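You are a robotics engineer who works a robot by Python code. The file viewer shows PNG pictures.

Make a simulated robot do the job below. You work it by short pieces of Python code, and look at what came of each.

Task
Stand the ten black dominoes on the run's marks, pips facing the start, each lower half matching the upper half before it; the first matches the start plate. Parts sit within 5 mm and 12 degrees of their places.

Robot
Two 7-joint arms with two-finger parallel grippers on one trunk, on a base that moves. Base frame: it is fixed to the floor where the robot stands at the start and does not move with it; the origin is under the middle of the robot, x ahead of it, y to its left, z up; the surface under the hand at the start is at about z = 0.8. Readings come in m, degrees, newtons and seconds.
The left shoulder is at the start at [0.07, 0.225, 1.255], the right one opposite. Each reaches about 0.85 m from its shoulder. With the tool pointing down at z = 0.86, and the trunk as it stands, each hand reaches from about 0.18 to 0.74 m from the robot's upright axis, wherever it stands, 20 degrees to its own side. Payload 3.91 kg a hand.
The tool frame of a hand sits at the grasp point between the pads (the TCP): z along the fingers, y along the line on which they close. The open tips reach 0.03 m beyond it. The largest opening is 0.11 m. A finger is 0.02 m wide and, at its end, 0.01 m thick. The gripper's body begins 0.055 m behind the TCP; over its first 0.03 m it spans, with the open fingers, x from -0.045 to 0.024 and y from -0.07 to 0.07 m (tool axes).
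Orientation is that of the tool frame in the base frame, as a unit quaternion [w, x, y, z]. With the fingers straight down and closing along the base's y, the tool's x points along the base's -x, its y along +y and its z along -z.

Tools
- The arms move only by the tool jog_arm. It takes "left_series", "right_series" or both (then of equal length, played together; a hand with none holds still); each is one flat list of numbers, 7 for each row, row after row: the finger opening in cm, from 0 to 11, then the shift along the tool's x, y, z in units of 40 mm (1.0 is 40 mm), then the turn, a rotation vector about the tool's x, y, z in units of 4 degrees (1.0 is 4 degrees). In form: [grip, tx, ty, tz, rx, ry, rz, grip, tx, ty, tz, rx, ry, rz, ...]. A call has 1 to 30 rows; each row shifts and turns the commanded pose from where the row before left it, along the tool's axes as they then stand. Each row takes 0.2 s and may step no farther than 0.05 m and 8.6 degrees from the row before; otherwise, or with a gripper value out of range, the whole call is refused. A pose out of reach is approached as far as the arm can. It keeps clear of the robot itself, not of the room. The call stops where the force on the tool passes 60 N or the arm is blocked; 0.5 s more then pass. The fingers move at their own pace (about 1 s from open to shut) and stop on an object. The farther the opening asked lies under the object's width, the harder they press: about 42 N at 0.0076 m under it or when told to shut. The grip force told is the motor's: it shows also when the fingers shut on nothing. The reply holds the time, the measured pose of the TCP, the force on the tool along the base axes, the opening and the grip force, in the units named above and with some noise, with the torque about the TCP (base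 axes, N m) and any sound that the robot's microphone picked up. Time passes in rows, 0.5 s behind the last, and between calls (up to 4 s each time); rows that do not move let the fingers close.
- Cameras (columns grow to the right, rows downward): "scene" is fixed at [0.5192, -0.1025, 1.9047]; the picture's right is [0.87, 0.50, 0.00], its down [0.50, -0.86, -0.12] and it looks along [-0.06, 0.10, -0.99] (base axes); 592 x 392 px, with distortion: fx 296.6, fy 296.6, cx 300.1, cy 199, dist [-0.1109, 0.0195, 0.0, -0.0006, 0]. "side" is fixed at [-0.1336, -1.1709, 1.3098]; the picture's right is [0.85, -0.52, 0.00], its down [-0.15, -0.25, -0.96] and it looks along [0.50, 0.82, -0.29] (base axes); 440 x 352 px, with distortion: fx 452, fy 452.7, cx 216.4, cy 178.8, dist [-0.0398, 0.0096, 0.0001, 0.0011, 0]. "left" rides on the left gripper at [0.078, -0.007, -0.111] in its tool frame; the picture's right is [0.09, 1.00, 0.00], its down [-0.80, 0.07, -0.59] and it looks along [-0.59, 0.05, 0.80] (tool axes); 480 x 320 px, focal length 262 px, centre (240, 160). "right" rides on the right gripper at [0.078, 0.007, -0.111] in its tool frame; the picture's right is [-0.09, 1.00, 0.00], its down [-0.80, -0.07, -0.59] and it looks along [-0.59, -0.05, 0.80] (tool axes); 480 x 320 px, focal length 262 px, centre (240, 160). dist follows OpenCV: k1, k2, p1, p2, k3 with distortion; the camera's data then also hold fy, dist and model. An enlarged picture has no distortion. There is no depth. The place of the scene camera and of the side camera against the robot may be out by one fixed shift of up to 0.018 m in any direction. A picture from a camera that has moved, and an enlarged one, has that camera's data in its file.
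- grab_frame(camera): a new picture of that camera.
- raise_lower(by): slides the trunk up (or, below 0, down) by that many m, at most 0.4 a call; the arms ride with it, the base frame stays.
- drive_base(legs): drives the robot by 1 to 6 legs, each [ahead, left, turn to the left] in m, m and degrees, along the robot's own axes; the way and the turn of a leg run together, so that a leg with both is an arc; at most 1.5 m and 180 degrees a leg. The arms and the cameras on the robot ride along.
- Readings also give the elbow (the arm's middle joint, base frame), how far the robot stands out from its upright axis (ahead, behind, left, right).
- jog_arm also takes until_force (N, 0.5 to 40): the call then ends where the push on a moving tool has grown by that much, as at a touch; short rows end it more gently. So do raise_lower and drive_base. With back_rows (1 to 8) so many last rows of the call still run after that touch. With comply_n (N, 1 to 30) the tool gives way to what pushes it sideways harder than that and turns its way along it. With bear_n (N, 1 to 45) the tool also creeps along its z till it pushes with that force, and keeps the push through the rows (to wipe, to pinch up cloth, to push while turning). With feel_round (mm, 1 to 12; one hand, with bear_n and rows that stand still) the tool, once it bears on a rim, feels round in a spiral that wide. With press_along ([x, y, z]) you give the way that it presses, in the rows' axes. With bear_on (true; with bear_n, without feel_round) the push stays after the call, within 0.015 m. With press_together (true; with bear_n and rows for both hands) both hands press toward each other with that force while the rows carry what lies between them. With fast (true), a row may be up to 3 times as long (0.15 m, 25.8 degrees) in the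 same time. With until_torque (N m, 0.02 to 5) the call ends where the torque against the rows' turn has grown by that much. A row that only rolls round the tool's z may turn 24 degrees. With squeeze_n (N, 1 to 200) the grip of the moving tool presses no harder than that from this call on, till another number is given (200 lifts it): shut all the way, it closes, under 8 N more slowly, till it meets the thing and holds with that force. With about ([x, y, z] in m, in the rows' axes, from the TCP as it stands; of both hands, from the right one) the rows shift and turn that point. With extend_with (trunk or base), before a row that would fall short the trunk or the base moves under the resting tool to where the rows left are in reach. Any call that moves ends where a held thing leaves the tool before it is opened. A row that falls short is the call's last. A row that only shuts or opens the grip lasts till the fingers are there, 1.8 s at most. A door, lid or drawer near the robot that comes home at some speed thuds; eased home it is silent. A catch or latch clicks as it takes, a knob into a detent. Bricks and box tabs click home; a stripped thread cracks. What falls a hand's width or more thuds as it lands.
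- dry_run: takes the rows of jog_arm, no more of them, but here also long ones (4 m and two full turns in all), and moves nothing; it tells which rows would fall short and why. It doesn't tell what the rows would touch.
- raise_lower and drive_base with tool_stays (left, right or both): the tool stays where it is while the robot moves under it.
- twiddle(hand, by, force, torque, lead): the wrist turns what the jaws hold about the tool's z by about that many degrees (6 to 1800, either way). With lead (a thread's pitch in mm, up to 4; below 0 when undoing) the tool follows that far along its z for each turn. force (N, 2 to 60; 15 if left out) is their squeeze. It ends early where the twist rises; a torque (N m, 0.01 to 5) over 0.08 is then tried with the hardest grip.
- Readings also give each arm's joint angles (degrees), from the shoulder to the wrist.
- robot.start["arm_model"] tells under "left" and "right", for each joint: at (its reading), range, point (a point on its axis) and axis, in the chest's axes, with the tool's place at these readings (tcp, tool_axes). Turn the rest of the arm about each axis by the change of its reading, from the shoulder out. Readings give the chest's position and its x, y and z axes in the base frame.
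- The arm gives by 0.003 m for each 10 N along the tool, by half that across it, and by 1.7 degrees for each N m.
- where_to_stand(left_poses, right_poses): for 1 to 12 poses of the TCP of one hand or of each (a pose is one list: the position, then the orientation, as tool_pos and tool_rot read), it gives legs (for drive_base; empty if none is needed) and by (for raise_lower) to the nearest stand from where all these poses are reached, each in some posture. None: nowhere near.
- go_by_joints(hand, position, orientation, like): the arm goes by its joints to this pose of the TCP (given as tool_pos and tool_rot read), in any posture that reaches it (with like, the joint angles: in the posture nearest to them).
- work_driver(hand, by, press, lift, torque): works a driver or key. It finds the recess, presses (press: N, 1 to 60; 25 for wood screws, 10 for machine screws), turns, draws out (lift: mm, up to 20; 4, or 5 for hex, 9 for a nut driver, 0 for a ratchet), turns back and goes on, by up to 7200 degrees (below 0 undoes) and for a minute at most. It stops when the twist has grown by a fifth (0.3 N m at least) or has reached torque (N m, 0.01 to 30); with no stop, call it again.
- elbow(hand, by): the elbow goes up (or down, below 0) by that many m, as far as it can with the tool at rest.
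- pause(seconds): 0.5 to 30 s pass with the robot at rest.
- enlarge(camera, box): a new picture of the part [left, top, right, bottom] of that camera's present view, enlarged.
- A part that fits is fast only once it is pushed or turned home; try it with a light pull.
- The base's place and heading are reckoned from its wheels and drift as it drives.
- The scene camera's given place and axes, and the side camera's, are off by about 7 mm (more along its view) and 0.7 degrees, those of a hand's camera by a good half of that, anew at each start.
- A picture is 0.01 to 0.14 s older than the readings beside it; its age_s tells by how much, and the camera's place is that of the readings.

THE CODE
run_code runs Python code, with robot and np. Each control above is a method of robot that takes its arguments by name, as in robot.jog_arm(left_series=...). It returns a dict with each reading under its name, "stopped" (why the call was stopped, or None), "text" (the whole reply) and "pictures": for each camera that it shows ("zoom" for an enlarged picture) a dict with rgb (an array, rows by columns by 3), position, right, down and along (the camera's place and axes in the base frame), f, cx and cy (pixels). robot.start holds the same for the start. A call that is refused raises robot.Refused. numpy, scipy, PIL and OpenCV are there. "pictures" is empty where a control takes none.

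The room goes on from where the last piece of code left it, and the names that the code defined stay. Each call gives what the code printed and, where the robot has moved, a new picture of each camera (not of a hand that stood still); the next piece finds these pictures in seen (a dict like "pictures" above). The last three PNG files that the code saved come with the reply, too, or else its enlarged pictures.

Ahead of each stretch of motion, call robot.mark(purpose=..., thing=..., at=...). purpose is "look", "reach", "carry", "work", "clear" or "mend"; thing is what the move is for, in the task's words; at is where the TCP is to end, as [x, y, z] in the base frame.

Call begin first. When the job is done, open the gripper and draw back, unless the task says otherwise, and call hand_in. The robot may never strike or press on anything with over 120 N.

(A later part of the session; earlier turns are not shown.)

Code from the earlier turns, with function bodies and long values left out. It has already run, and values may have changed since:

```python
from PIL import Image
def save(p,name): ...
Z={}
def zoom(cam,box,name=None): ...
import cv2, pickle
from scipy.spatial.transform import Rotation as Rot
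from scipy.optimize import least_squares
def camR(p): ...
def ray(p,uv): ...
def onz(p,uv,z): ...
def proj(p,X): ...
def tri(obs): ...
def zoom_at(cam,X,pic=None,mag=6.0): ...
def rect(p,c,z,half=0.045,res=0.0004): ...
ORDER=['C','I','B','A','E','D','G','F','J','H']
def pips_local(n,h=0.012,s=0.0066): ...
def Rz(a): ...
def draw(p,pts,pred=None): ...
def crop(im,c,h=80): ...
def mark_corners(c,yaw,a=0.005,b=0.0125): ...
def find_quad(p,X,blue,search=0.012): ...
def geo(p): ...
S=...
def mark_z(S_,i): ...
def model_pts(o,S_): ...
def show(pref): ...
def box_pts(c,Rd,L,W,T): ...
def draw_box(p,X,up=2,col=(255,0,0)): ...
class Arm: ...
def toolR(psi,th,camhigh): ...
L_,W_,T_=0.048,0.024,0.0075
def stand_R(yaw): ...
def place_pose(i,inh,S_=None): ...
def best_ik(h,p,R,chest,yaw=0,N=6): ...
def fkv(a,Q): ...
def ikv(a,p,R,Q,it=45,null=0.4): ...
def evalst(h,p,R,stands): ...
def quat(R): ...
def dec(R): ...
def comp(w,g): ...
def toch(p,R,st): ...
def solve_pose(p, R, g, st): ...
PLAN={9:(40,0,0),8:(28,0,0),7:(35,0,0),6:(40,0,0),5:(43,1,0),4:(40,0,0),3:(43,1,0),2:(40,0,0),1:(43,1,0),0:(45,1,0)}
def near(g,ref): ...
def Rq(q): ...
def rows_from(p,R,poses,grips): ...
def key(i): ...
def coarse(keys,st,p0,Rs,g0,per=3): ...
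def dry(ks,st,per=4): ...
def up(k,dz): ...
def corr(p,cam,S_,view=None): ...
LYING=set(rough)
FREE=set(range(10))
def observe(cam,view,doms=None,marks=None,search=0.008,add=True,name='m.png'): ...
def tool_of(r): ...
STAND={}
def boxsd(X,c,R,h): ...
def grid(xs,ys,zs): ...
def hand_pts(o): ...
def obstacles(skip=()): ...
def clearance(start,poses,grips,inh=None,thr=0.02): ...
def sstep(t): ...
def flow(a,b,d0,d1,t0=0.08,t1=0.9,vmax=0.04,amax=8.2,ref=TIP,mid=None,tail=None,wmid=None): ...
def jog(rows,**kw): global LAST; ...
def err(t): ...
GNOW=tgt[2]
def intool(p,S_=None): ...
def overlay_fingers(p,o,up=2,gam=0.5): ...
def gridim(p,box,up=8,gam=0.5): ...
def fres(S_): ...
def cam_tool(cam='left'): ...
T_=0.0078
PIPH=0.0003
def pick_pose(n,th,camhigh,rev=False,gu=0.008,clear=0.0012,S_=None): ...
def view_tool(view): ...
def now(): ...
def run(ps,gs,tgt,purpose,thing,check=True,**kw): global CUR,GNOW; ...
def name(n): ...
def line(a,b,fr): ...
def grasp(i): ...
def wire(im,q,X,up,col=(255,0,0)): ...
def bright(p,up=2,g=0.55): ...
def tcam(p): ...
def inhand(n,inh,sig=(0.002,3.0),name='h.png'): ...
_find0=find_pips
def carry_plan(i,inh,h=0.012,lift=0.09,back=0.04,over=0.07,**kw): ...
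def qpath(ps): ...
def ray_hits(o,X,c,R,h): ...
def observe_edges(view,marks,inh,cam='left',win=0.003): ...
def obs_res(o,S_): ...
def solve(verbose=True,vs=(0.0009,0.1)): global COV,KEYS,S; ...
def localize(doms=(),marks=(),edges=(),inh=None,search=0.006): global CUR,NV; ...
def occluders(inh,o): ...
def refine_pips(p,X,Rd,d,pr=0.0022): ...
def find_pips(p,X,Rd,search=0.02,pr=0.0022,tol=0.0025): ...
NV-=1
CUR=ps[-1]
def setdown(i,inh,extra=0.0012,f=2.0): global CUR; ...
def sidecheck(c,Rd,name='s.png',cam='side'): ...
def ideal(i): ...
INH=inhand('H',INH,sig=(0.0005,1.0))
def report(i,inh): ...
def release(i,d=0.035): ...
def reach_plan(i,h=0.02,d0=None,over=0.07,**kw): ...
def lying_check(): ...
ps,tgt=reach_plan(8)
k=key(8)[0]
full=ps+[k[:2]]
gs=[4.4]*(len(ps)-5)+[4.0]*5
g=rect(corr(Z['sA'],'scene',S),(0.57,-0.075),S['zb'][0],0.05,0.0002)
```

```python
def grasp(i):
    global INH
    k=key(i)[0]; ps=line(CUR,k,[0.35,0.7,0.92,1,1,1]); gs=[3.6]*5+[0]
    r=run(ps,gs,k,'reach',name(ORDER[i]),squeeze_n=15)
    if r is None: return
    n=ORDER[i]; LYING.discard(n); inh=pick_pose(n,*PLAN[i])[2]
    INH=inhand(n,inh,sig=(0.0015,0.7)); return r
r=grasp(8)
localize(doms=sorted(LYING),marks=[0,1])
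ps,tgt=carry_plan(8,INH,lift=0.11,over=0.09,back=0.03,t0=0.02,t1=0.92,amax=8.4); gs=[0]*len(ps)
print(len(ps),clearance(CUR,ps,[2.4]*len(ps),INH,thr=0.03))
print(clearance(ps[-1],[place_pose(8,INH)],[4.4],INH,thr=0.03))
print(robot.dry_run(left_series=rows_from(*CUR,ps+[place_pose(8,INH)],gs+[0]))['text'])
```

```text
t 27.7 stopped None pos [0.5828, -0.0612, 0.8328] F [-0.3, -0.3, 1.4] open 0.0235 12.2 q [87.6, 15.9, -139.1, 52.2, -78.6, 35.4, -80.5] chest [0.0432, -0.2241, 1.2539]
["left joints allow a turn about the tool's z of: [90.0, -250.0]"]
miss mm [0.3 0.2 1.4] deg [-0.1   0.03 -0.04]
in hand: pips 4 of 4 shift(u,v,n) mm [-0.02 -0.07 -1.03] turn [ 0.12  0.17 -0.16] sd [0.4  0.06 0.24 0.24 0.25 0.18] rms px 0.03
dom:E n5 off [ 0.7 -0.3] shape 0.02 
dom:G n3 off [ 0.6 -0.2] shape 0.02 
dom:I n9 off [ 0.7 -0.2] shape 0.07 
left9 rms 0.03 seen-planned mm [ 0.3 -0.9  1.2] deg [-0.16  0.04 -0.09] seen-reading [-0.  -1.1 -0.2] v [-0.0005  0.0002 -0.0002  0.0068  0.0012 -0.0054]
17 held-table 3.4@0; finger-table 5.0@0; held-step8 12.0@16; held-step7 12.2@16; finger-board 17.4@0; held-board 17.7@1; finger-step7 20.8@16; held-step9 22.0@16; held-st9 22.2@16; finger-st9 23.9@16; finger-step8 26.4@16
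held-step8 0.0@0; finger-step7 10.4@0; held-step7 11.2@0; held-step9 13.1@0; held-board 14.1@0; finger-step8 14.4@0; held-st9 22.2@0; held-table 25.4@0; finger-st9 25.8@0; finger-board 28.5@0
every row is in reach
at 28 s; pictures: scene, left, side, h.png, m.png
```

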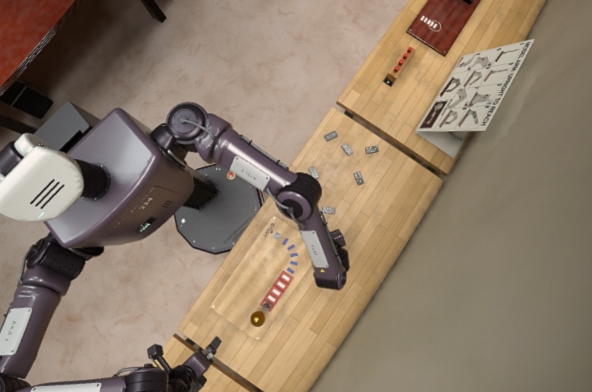

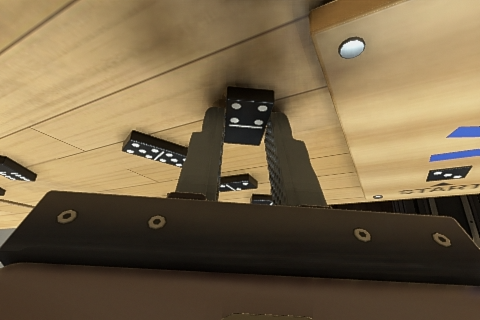

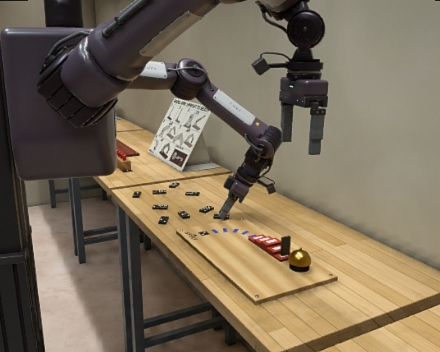

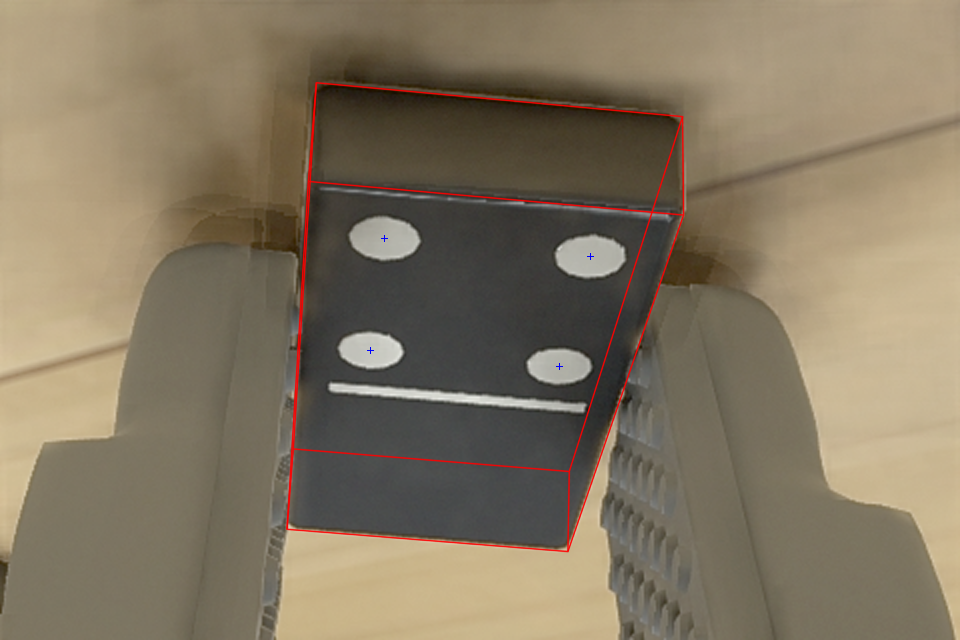

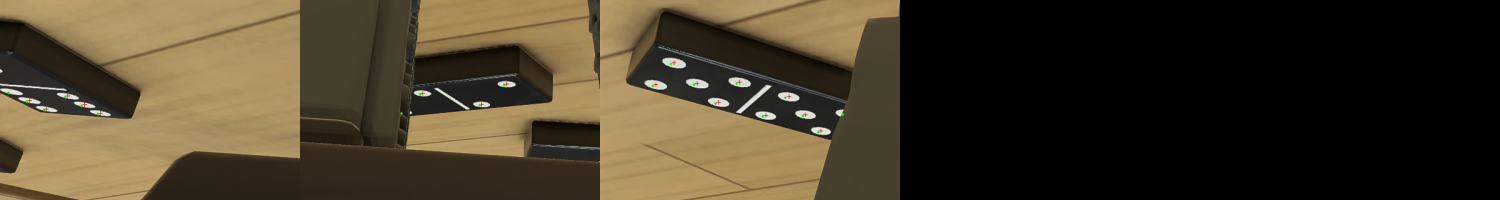

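```python
r=run(ps,gs,tgt,'carry',name('J'))
def preplace(i):
    global INH
    INH=inhand(ORDER[i],INH,sig=(0.0007,1.5))
    localize(edges=[j for j in(i,i-1,i-2) if j>=0],inh=INH); report(i,INH)
    sidecheck(CUR[0]+CUR[1]@INH[0],CUR[1]@INH[1])
preplace(8)
```

```text
t 32.0 stopped None pos [0.5519, -0.3282, 0.8729] F [-0.5, -0.1, 0.1] open 0.0235 12.5 q [72.3, 41.9, -111.5, 87.1, -5.3, 22.1, -119.3] chest [0.0423, -0.2224, 1.2578]
["left joints allow a turn about the tool's z of: [70.0, -350.0]"]
miss mm [ 2.   2.7 -2.8] deg [ 0.17 -0.28  0.28]
in hand: pips 4 of 4 shift(u,v,n) mm [ 0.07 -0.   -0.04] turn [-0.01 -0.04  0.01] sd [0.34 0.06 0.21 0.24 0.26 0.18] rms px 0.01
edges mark 8  e1:7 0.2 e2:12 0.2 e3:3 -0.2
edges mark 7  e0:12 -0.1 e1:7 0.2 e2:12 0.1 e3:7 -0.2
left10 rms 0.21 seen-planned mm [ 1.8  2.  -1.2] deg [ 0.21 -0.5   0.32] seen-reading [-0.2 -0.6  1.6] v [ 0.0002  0.0001  0.0002 -0.0157 -0.0044 -0.0111]
domino - place (up, side, toward start) mm [10.71  1.94  2.14] deg [ 0.31  0.2  -0.48]
at 32 s; pictures: scene, left, side, h.png, e.png, s.png
```

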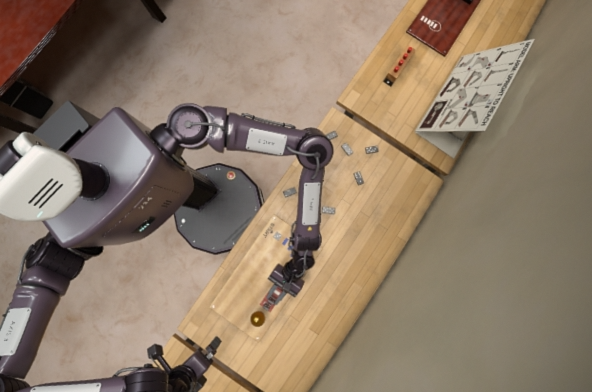

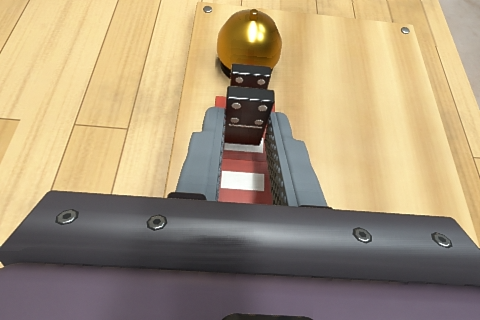

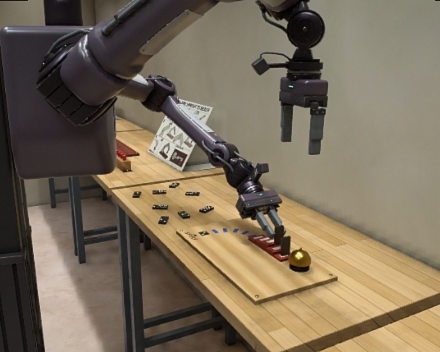

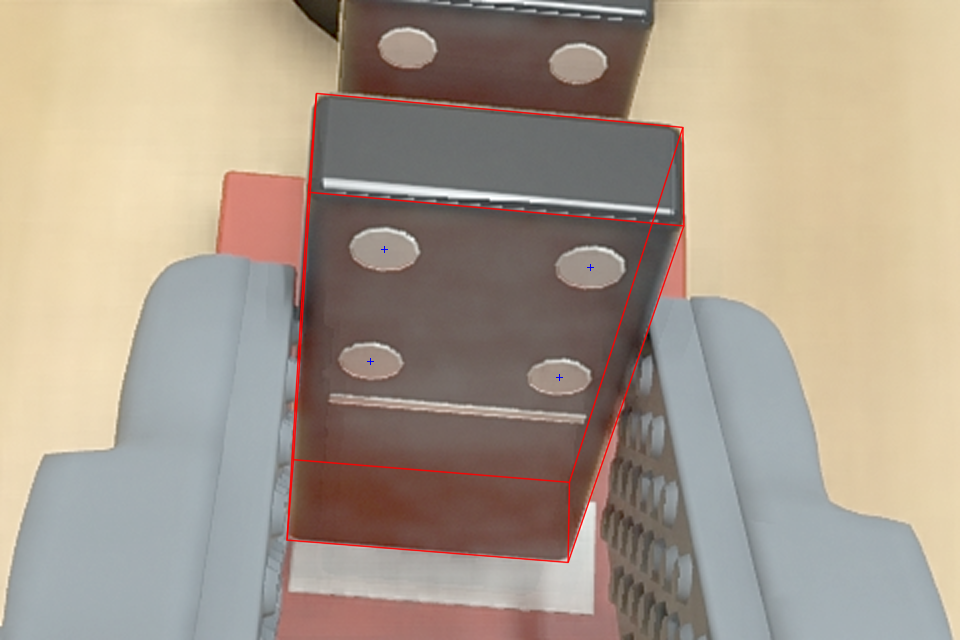

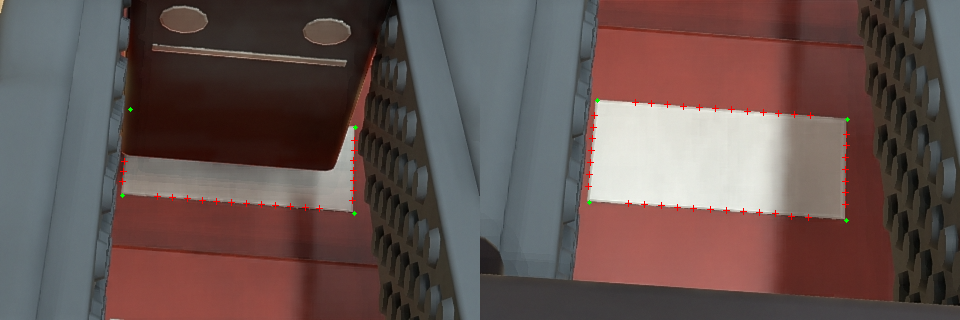

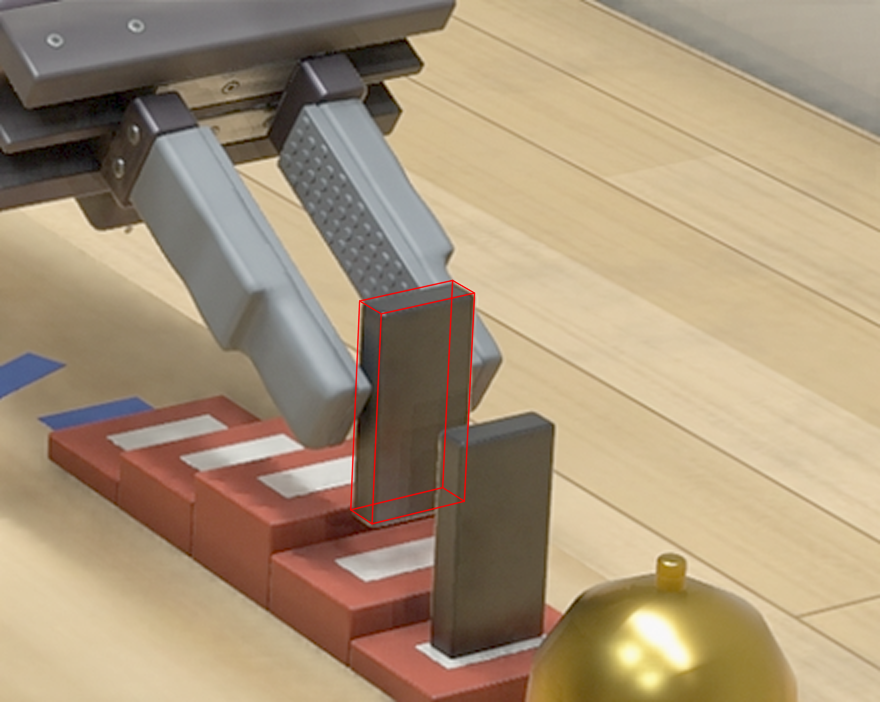

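```python
def offs(i,inh):
    c,Rd=ideal(i); c2=CUR[0]+CUR[1]@inh[0]; R2=CUR[1]@inh[1]
    return Rd.T@(c2-c)*1000,Rot.from_matrix(Rd.T@R2).as_rotvec(degrees=True)
def finish(i):
    global INH
    r=setdown(i,INH,extra=0.0014)
    if r is None: return False
    INH=inhand(ORDER[i],INH,sig=(0.0007,1.5)); localize(edges=[j for j in(i,i-1,i-2) if j>=0],inh=INH); report(i,INH)
    d,a=offs(i,INH); touched=r['stopped'] is not None and 'force' in r['stopped']
    ok=np.hypot(d[1],d[2])<2.5 and np.abs(a).max()<2.5 and (d[0]<1.2 if touched else d[0]<0.4)
    if ok: release(i)
    else: print('NOT RELEASED')
    sidecheck(*ideal(i)); return ok
finish(8)
```

```text
t 34.1 stopped stopped in row 7 (left hand): the force on the tool changed by as much as was asked; the commanded pose now lies on the row's line, as far along as the tool got pos [0.5483, -0.3307, 0.865] F [0.9, 0.2, 0.1] open 0.0235 12.3 q [70.9, 40.8, -111.5, 85.6, -4.6, 23.0, -119.6] chest [0.0424, -0.2224, 1.2578]
["left joints allow a turn about the tool's z of: [70.0, -350.0]", "stopped in row 7 (left hand): the force on the tool changed by as much as was asked; the commanded pose now lies on the row's line, as far along as the tool got"]
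miss mm [-1.6  0.1  2.8] deg [-0.    0.42 -0.32]
in hand: pips 4 of 4 shift(u,v,n) mm [ 0.06 -0.    0.04] turn [ 0.02 -0.02  0.02] sd [0.34 0.06 0.21 0.24 0.26 0.18] rms px 0.01
edges mark 8  e1:0 -0.2 e2:11 -0.2
edges mark 7  e0:12 0.1 e2:11 -0.1
left11 rms 0.21 seen-planned mm [-2.3 -0.6  0.6] deg [-0.15  0.22 -0.25] seen-reading [-0.7 -0.7 -0.7] v [ 0.     -0.0001 -0.0006  0.0012  0.0008  0.0097]
domino - place (up, side, toward start) mm [ 0.85 -2.42 -0.63] deg [-0.22 -0.18  0.23]
NOT RELEASED
at 34 s; pictures: scene, left, side, h.png, e.png, s.png
```

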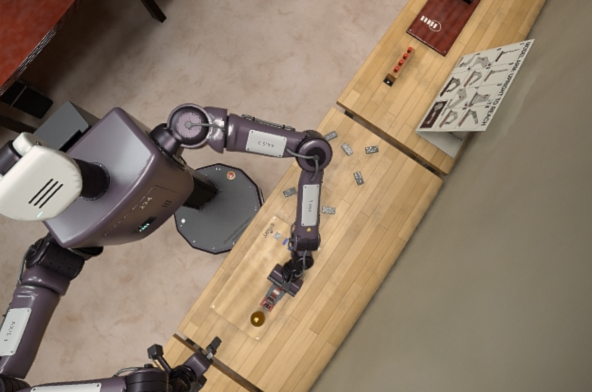

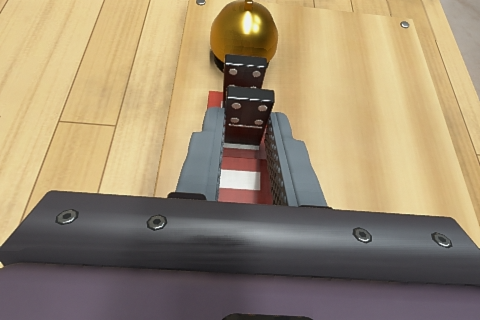

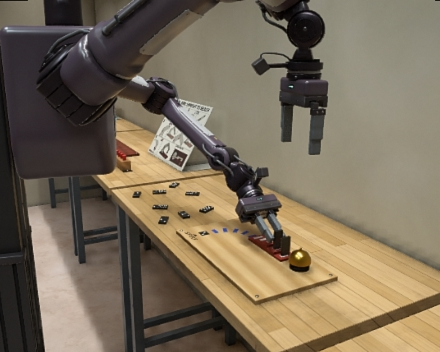

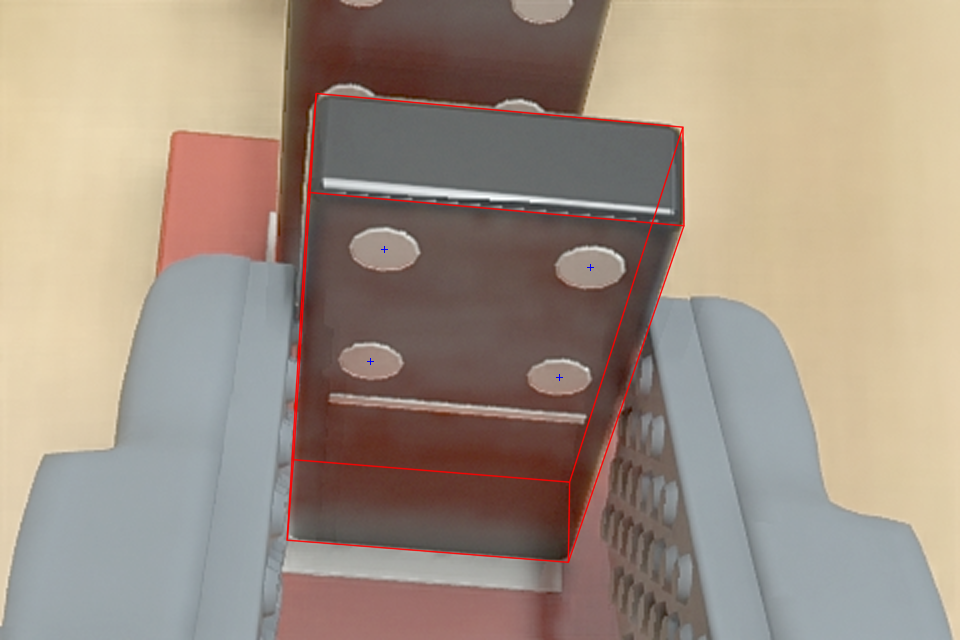

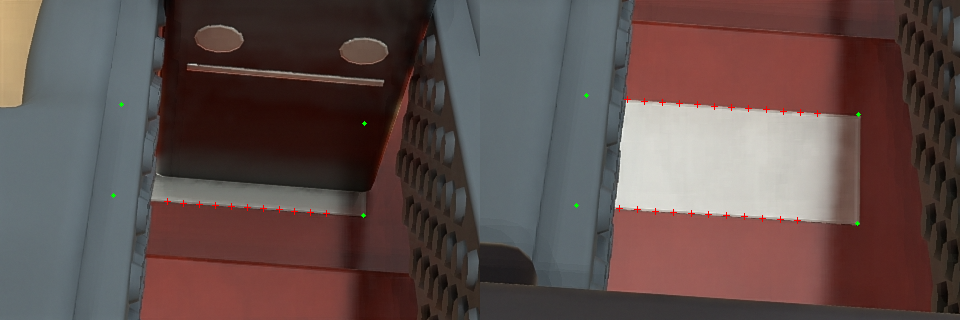

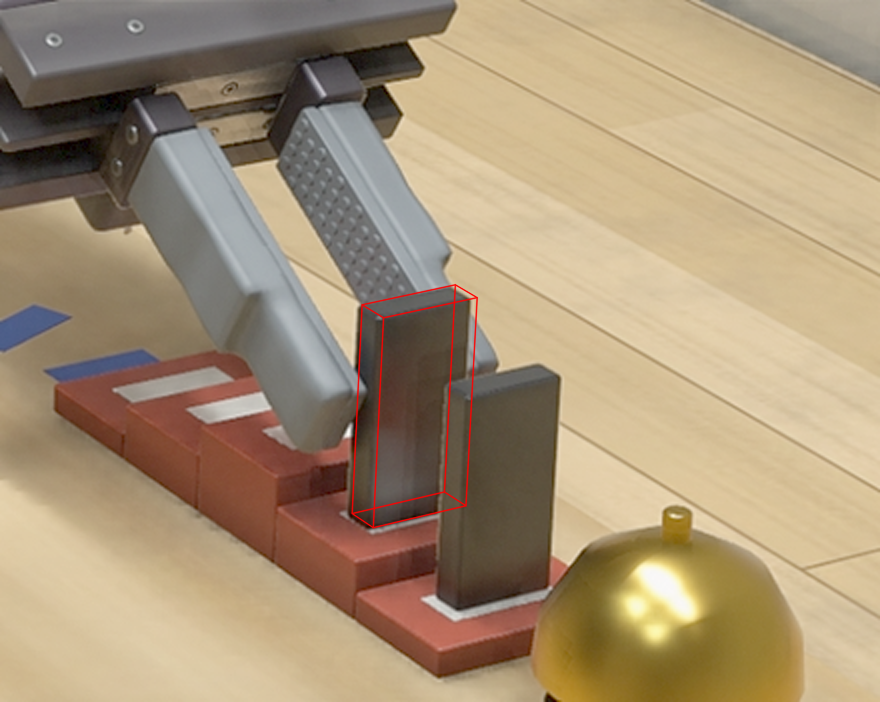

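```python
# filter on the commanded pose (the rows move it exactly; the pictures see it with the arm's own scatter)
KF={'p':CUR[0].copy(),'R':CUR[1].copy(),'P':np.diag([0.0013**2]*3+[np.radians(0.25)**2]*3)}
def skew(v): return np.array([[0,-v[2],v[1]],[v[2],0,-v[0]],[-v[1],v[0],0]])
def kf_move(p,R):
    F=np.eye(6); F[:3,3:]=-skew(p-KF['p']); KF['P']=F@KF['P']@F.T+np.diag([0.0002**2]*3+[np.radians(0.02)**2]*3); KF['p'],KF['R']=p.copy(),R.copy()
def kf_see(p,R,sp=0.0013,sr=0.25):
    y=np.r_[p-KF['p'],Rot.from_matrix(R@KF['R'].T).as_rotvec()]; K=KF['P']@np.linalg.inv(KF['P']+np.diag([sp**2]*3+[np.radians(sr)**2]*3)); d=K@y
    KF['p']=KF['p']+d[:3]; KF['R']=Rot.from_rotvec(d[3:]).as_matrix()@KF['R']; KF['P']=(np.eye(6)-K)@KF['P']
    print('   seen-commanded',(y[:3]*1000).round(1),np.degrees(y[3:]).round(2),'sd',(np.sqrt(np.diag(KF['P']))[:3]*1000).round(1))
def cmd(): return KF['p'],KF['R']
_loc0=localize
def localize(**kw):
    v=_loc0(**kw)
    if v: kf_see(*CUR)
    return v
def run(ps,gs,tgt,purpose,thing,start=None,**kw):
    """rows lead from start (default: the commanded pose) through ps"""
    global CUR,GNOW
    st=start or cmd(); rows=rows_from(*st,ps,gs)
    t=robot.dry_run(left_series=rows)['text']
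    if not t.startswith('every row'): print('NOT RUN:',t); return None
    robot.mark(purpose=purpose,thing=thing,at=[round(float(v),4) for v in ps[-1][0]])
    r=jog(rows,**kw); GNOW=tgt[2]; err(ps[-1])
    M=KF['R']@st[1].T; kf_move(KF['p']+M@(ps[-1][0]-st[0]),M@ps[-1][1]); CUR=ps[-1]
    if r['stopped'] is not None: KF['P'][2,2]+=0.002**2; KF['p'][2]+=0.0012
    return r
def now(): p,R=cmd(); return p,R,near(dec(R)[1],GNOW)
def blend(w=0.5):
    p,R=cmd(); return p+(CUR[0]-p)*w,Rot.from_rotvec(Rot.from_matrix(CUR[1]@R.T).as_rotvec()*w).as_matrix()@R
def release(i,d=0.035):
    t=Rz(S['m_%d'%i][2])[:,0]; v=(-t*0.75+np.array([0,0,0.66]))*d; c=(KF['p'].copy(),KF['R'].copy())
    ps=[c,c]+[(c[0]+v*f,c[1]) for f in(0.15,0.55,1)]
    STAND[i]=ORDER[i]; FREE.discard(i)
    print(clearance(c,ps,[4.4]*5,thr=0.015))
    return run(ps,[4.4]*5,(None,None,GNOW),'clear',name(ORDER[i]))
release(8); sidecheck(*ideal(8)); localize(marks=[7,6]); lying_check()
ps,tgt=reach_plan(7); gs=[4.4]*len(ps)
print(len(ps),clearance(cmd(),ps,gs,thr=0.03)); k=key(7)[0]; full=ps+[k[:2]]
print(robot.dry_run(left_series=rows_from(*cmd(),full,[4.4]*len(full)))['text'])
```

```text
finger-st8 7.7@0; finger-step7 11.2@0
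t 36.0 stopped None pos [0.5488, -0.3061, 0.8859] F [0.4, 0.8, -0.3] open 0.0436 0.1 q [73.8, 46.3, -111.8, 90.6, -6.5, 23.8, -119.8] chest [0.0421, -0.2219, 1.2578]
["left joints allow a turn about the tool's z of: [70.0, -340.0]"]
miss mm [-0.5 -0.9 -1.5] deg [0.14 0.06 0.  ]
mark:7 n4 off [ 0.1 -0.4] shape 0.04 
left12 rms 0.14 seen-planned mm [-1.4 -0.9 -0.7] deg [ 0.02  0.04 -0.03] seen-reading [-0.9 -0.   0.7] v [-0.      0.0003 -0.0001 -0.0139 -0.0044 -0.0164]
   seen-commanded [-1.4 -0.9 -0.7] [ 0.02  0.04 -0.03] sd [0.9 0.9 0.9]
lying, off by mm: {'A': [0.2], 'B': [0.2, 0.1], 'C': [0.1], 'D': [0.2], 'E': [0.2, 0.1], 'F': [0.3, 0.2], 'G': [0.2], 'I': [0.1, 0.1]}
23 finger-lyF 15.9@22; finger-table 20.2@22; finger-st8 24.4@0
every row is in reach
at 36 s; pictures: scene, left, side, s.png, m.png
```

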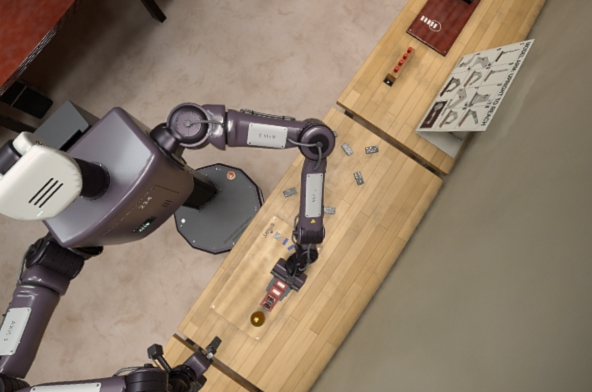

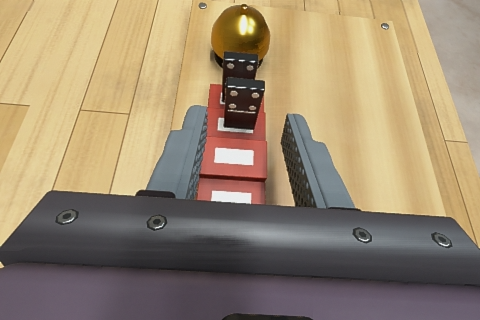

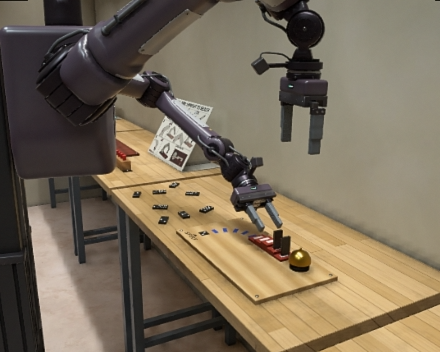

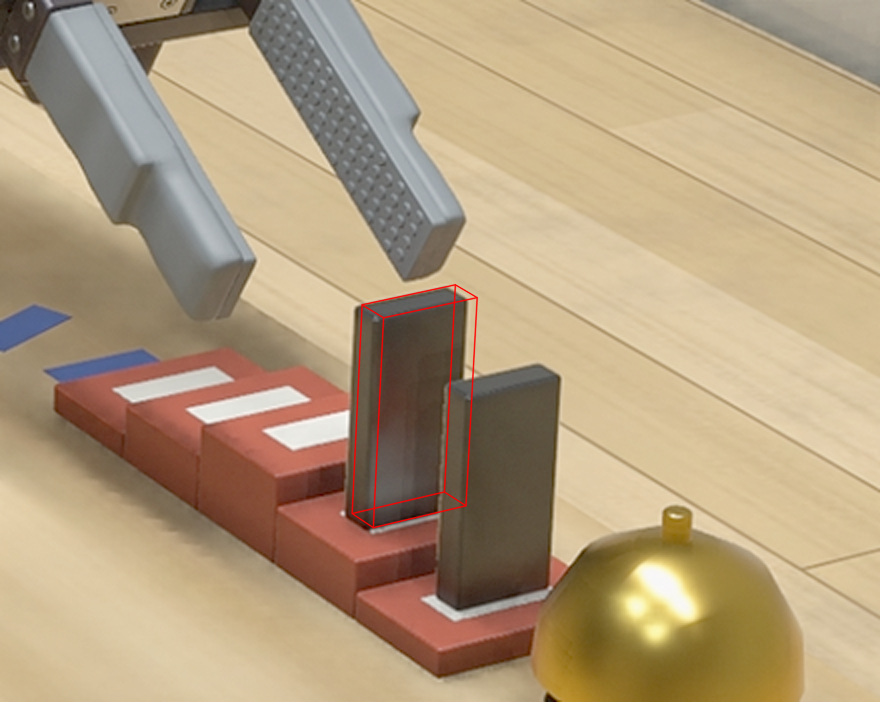

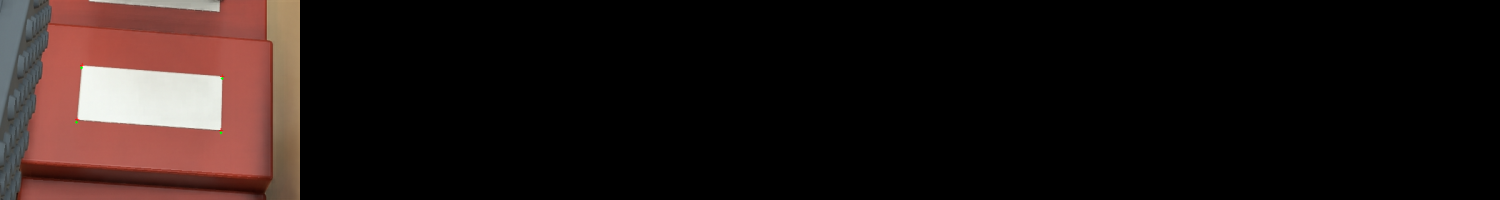

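```python
STP={}
def measure_standing(i,cam='left',view=None,save=None):
    n=ORDER[i]; c0,R0_=ideal(i); view=view or 'left%d'%NV
    base=corr(robot.grab_frame(camera=cam)['pictures'][cam],cam,S,view); dep=(c0-base['position'])@base['along']
    uv=proj(base,box_pts(c0+R0_[:,2]*T_/2,R0_,L_,W_,T_)); span=np.ptp(uv,axis=0)+24
    p=zoom_at(cam,c0,base,float(np.clip(min(480/span[0],320/span[1]),2,6))); q=corr(p,cam,S,view)
    PL=pips_local(n,*S['hs'])+[0,0,T_/2+PIPH]; X=c0+PL@R0_.T; best={}
    for sv in (0,-0.0015,0.0015,-0.003,0.003):
        Xs=X+R0_[:,1]*sv; d=refine_pips(q,Xs,R0_,dict(enumerate(proj(q,Xs))))
        if len(d)>len(best): best=d
    idx=list(best); U=np.array([best[k] for k in idx])
    if not idx: print('no pips',i); return
    pose=lambda x:(c0+R0_@[0,x[0],x[1]],Rz(x[2])@R0_)
    res=lambda x:np.r_[((proj(q,pose(x)[0]+PL[idx]@pose(x)[1].T)-U)/0.4).ravel(),x[2]/2]
    s=least_squares(res,np.zeros(3),x_scale=[.001,.001,1],loss='soft_l1'); STP[i]=s.x
    print('standing',i,name(n),'pips',len(idx),'side %.1f mm, toward start %.1f mm, turn %.1f deg, rms %.2f'%(s.x[0]*1000,s.x[1]*1000,s.x[2],0.4*np.sqrt(np.mean(res(s.x)**2))))
    c,R=pose(s.x); im=bright(p); wire(im,q,box_pts(c+R[:,2]*T_/2,R,L_,W_,T_),2)
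    if save: Image.fromarray(im).save(save)
    return c,R
c,R=measure_standing(8,save='h.png'); sidecheck(c,R); measure_standing(9)
```

```text
standing 8 the 0-4 domino pips 4 side -2.8 mm, toward start -1.1 mm, turn -0.3 deg, rms 0.15
standing 9 the 4-4 domino pips 2 side 0.5 mm, toward start 0.3 mm, turn -0.0 deg, rms 0.12
at 36 s; pictures: h.png, s.png
```

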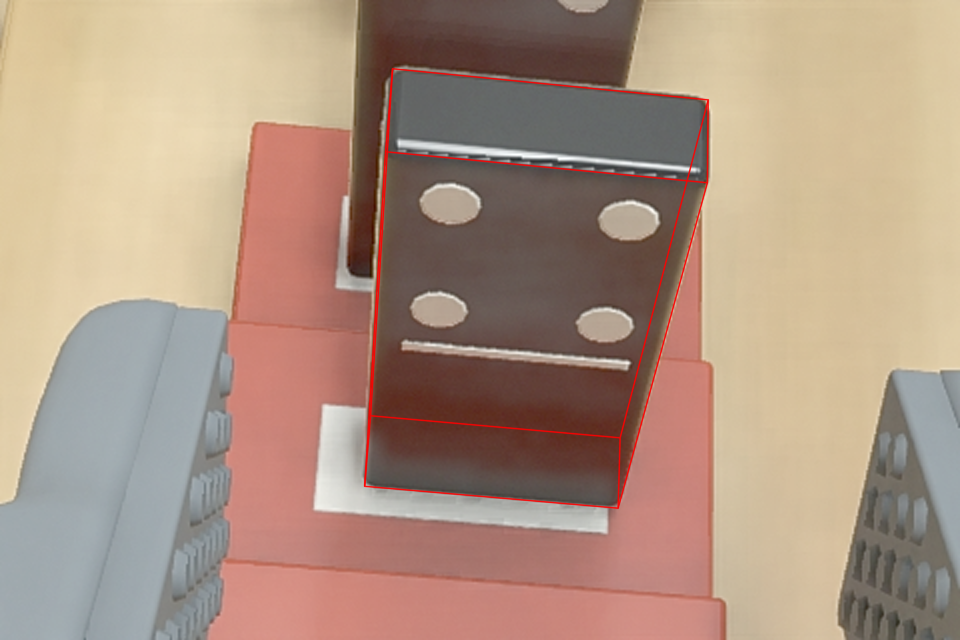

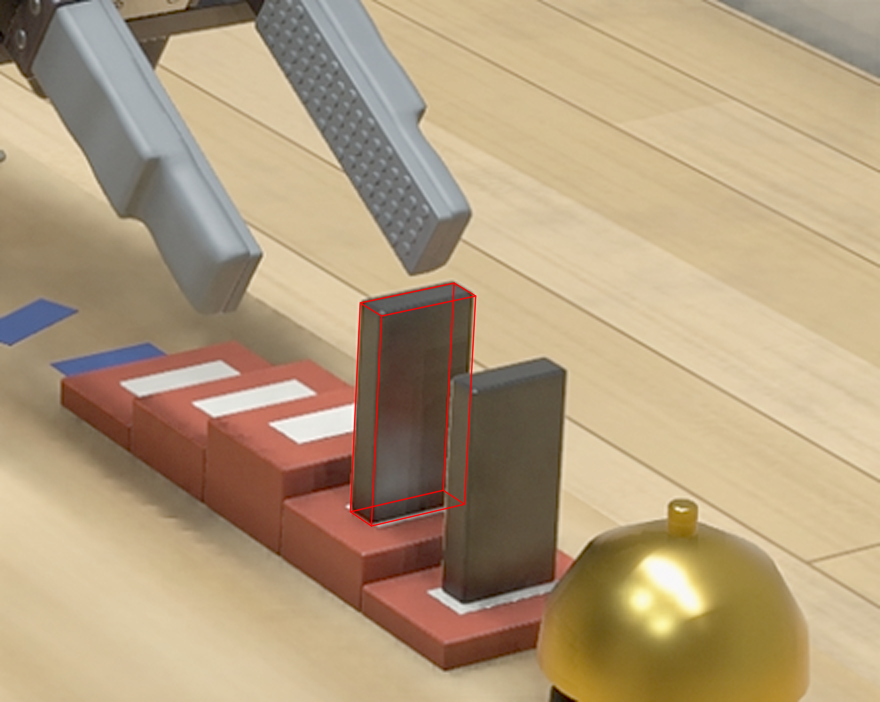

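```python
r=run(ps,gs,tgt,'reach',name('F'))
localize(doms=sorted(LYING),marks=[0,1,2])
print('to go',((key(7)[0][0]-CUR[0])*1000).round(1))
```

```text
t 41.8 stopped None pos [0.4142, 0.0237, 0.8502] F [-0.9, -0.5, -0.5] open 0.0436 0.1 q [72.0, 84.3, -105.8, 103.9, -59.7, 25.5, -4.3] chest [0.0432, -0.2202, 1.2566]
["left joints allow a turn about the tool's z of: [170.0, -170.0]"]
miss mm [ 1.3  0.3 -0.4] deg [-0.05 -0.02  0.17]
dom:F n2 off [-0.3  1. ] shape 0.05 
dom:G n4 off [-0.4  1. ] shape 0.13 
mark:0 n4 off [-0.4  0.9] shape 0.05 
mark:1 n4 off [-0.5  0.8] shape 0.07 
left13 rms 0.17 seen-planned mm [0.9 0.9 0.2] deg [-0.02  0.09  0.07] seen-reading [-0.5  0.6  0.6] v [ 0.0002 -0.0008 -0.      0.0125  0.0219  0.0291]
   seen-commanded [0.9 0.9 0.2] [-0.02  0.09  0.07] sd [0.9 0.8 0.9]
to go [ -0.9  -0.9 -20.1]
at 42 s; pictures: scene, left, side, m.png
```

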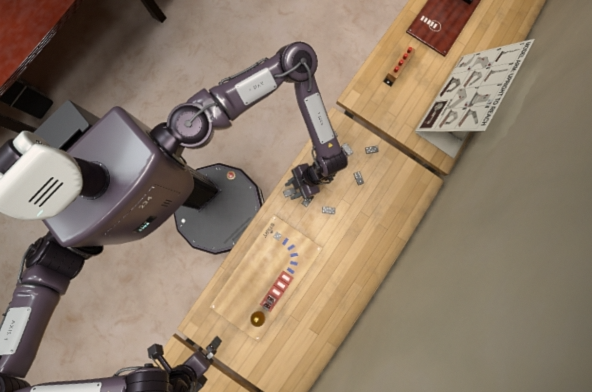

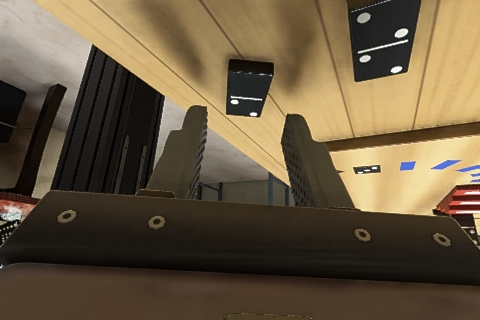

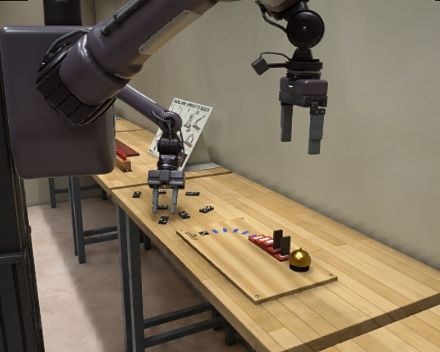

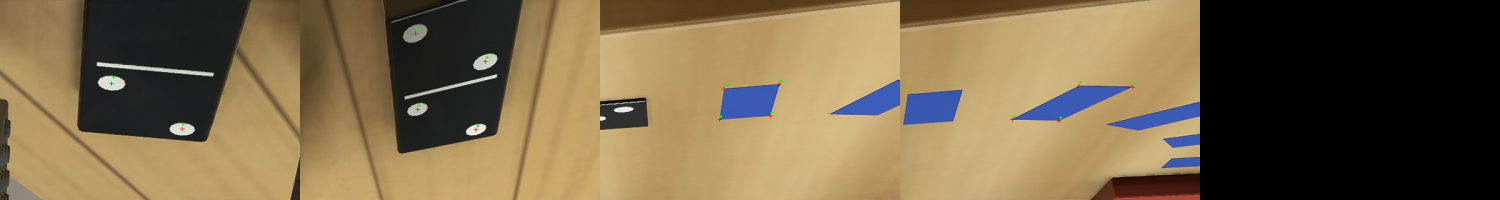

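```python
def grasp(i):
    global INH
    n=ORDER[i]; k=key(i)[0]; st=blend(0.5); ps=line(st,k,[0.35,0.7,0.92,1,1,1]); gs=[3.6]*5+[0]
    r=run(ps,gs,k,'reach',name(n),start=st,squeeze_n=15)
    if r is None: return
    LYING.discard(n); inh=pick_pose(n,*PLAN[i])[2]; cw=k[0]+k[1]@inh[0]; Rw=k[1]@inh[1]
    v=localize(doms=sorted(LYING),marks=[j for j in(0,1,2) if j in FREE])
    c=CUR[1].T@(cw-CUR[0]); c[1]=0; Rh=CUR[1].T@Rw
    pitch=Rot.from_matrix(inh[1].T@Rh).as_rotvec()[1]; prior=(c,inh[1]@Rot.from_rotvec([0,pitch,0]).as_matrix())
    print('prior shift (u,v,n)',(inh[1].T@(c-inh[0])*1000).round(2))
    INH=inhand(n,prior,sig=(0.0006 if v else 0.0015,0.5)); return r
def plan_carry(i,**kw):
    ps,tgt=carry_plan(i,INH,**{**dict(lift=0.11,over=0.09,back=0.03,t0=0.01,t1=0.93,amax=8.45),**kw})
    print(len(ps),clearance(cmd(),ps,[2.4]*len(ps),INH,thr=0.028))
    print('at place:',clearance(ps[-1],[place_pose(i,INH)],[4.4],INH,thr=0.022))
    full=(ps+[place_pose(i,INH)])[:30]
    print(robot.dry_run(left_series=rows_from(*cmd(),full,[0]*len(full)))['text']); return ps,tgt
r=grasp(7); ps,tgt=plan_carry(7)
```

```text
t 45.1 stopped None pos [0.4135, 0.0226, 0.8303] F [0.8, -0.5, 0.2] open 0.0235 12.4 q [73.8, 81.9, -111.7, 101.6, -55.6, 25.5, -4.3] chest [0.0415, -0.2213, 1.258]
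["left joints allow a turn about the tool's z of: [170.0, -170.0]"]
miss mm [ 0.7 -0.8 -0.4] deg [ 0.    0.12 -0.01]
dom:G n4 off [ 0.7 -0.2] shape 0.10 
mark:0 n4 off [ 0.7 -0.4] shape 0.07 
mark:1 n4 off [ 0.7 -0.5] shape 0.28 
left14 rms 0.43 seen-planned mm [-0.  -0.1 -0. ] deg [ 0.02  0.1  -0.11] seen-reading [-0.7  0.7  0.3] v [-0.0007  0.0002 -0.0002  0.0041  0.0066  0.0748]
   seen-commanded [ 0.2  0.2 -0. ] [ 0.01  0.13 -0.07] sd [0.7 0.7 0.8]
prior shift (u,v,n) [ 0.1  -0.    0.03]
in hand: pips 2 of 2 shift(u,v,n) mm [-0.24 -0.04  0.5 ] turn [ 0.06  0.   -0.01] sd [0.53 0.07 0.26 0.39 0.38 0.28] rms px 0.02
23 finger-table 3.7@0; held-table 3.7@0; held-step7 12.0@22; held-step6 22.0@22; held-step8 22.1@22; held-st8 22.3@22; finger-st8 22.4@22; finger-step7 27.5@22
at place: held-step7 0.0@0; held-step6 13.2@0; held-step8 13.2@0; finger-step7 15.5@0; held-board 21.1@0
every row is in reach
at 45 s; pictures: scene, left, side, m.png, h.png
```

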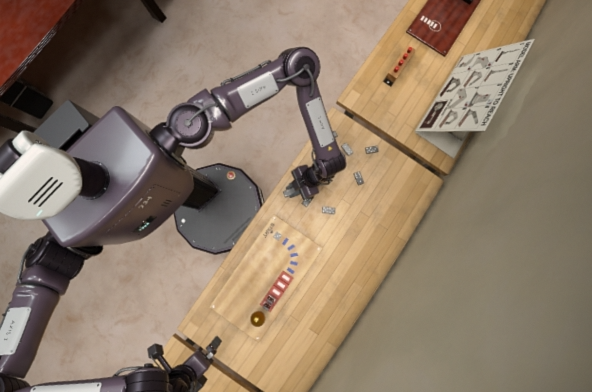

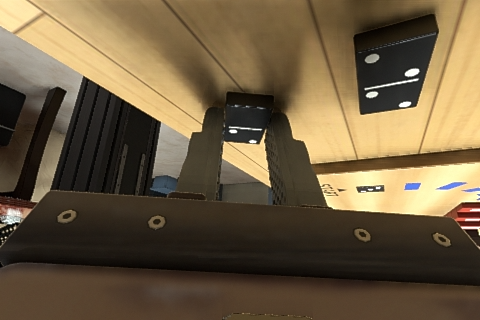

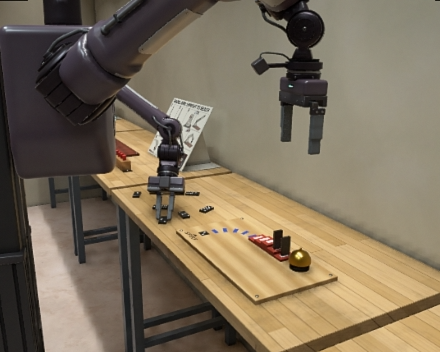

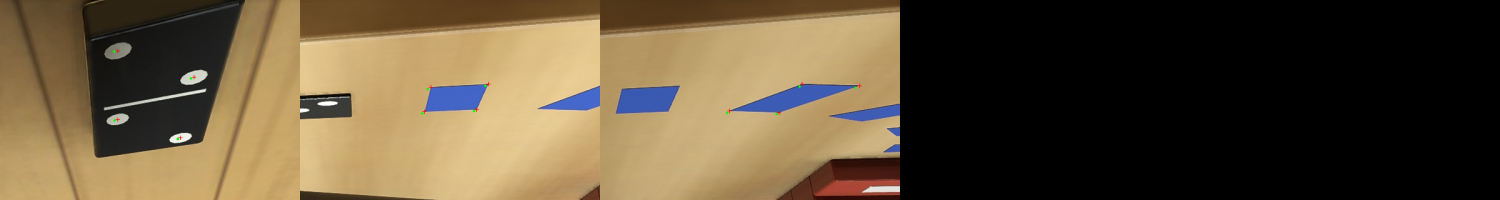

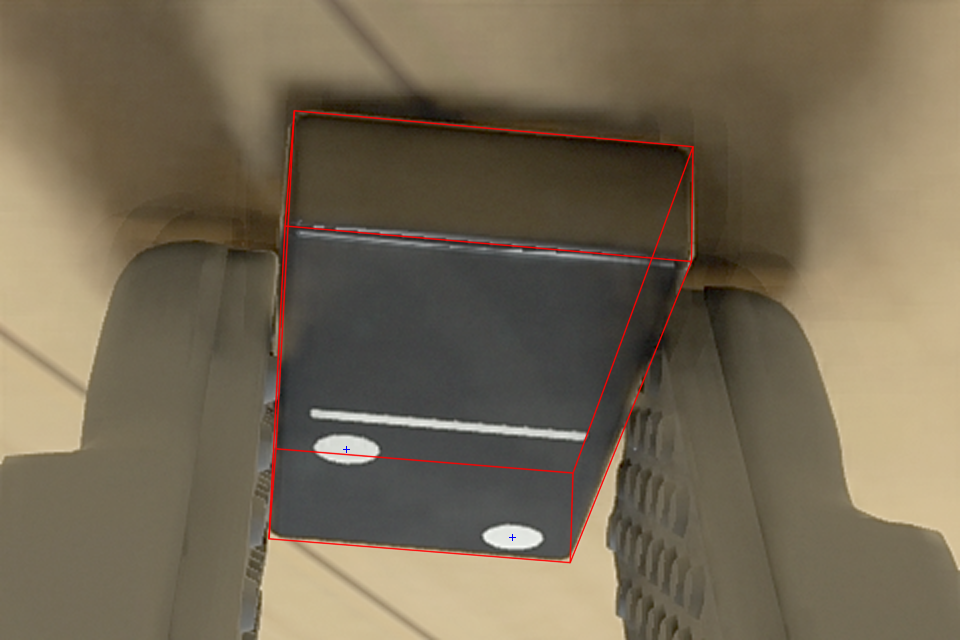

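```python
r=run(ps,[0]*len(ps),tgt,'carry',name('F')); preplace(7)
print('commanded - place',((KF['p']-place_pose(7,INH)[0])*1000).round(1))
```

```text
t 50.6 stopped None pos [0.5539, -0.303, 0.8871] F [0.8, -0.6, -0.6] open 0.0235 12.5 q [74.8, 46.2, -109.3, 91.2, -13.9, 20.2, -120.4] chest [0.0423, -0.2223, 1.2579]
["left joints allow a turn about the tool's z of: [70.0, -330.0]"]
miss mm [2.3 0.2 1.6] deg [0.03 0.36 0.32]
in hand: pips 2 of 2 shift(u,v,n) mm [ 0.02 -0.   -0.02] turn [-0.01  0.08  0.01] sd [0.59 0.07 0.3  0.47 0.56 0.28] rms px 0.00
edges mark 7  e1:5 -1.3 e2:12 -0.6 e3:3 1.4
edges mark 6  e0:12 0.6 e1:7 -1.3 e2:12 -0.6 e3:7 1.4
left15 rms 0.19 seen-planned mm [3.2 0.3 1.4] deg [0.05 0.32 0.48] seen-reading [ 0.9  0.1 -0.2] v [-0.001  -0.0005 -0.0001  0.026  -0.0391  0.0252]
   seen-commanded [3.2 0.3 1.4] [0.05 0.32 0.48] sd [0.7 0.6 0.7]
domino - place (up, side, toward start) mm [13.42  3.38  0.46] deg [0.47 0.11 0.33]
commanded - place [ 1.1  0.1 12.4]
at 51 s; pictures: scene, left, side, h.png, e.png, s.png
```

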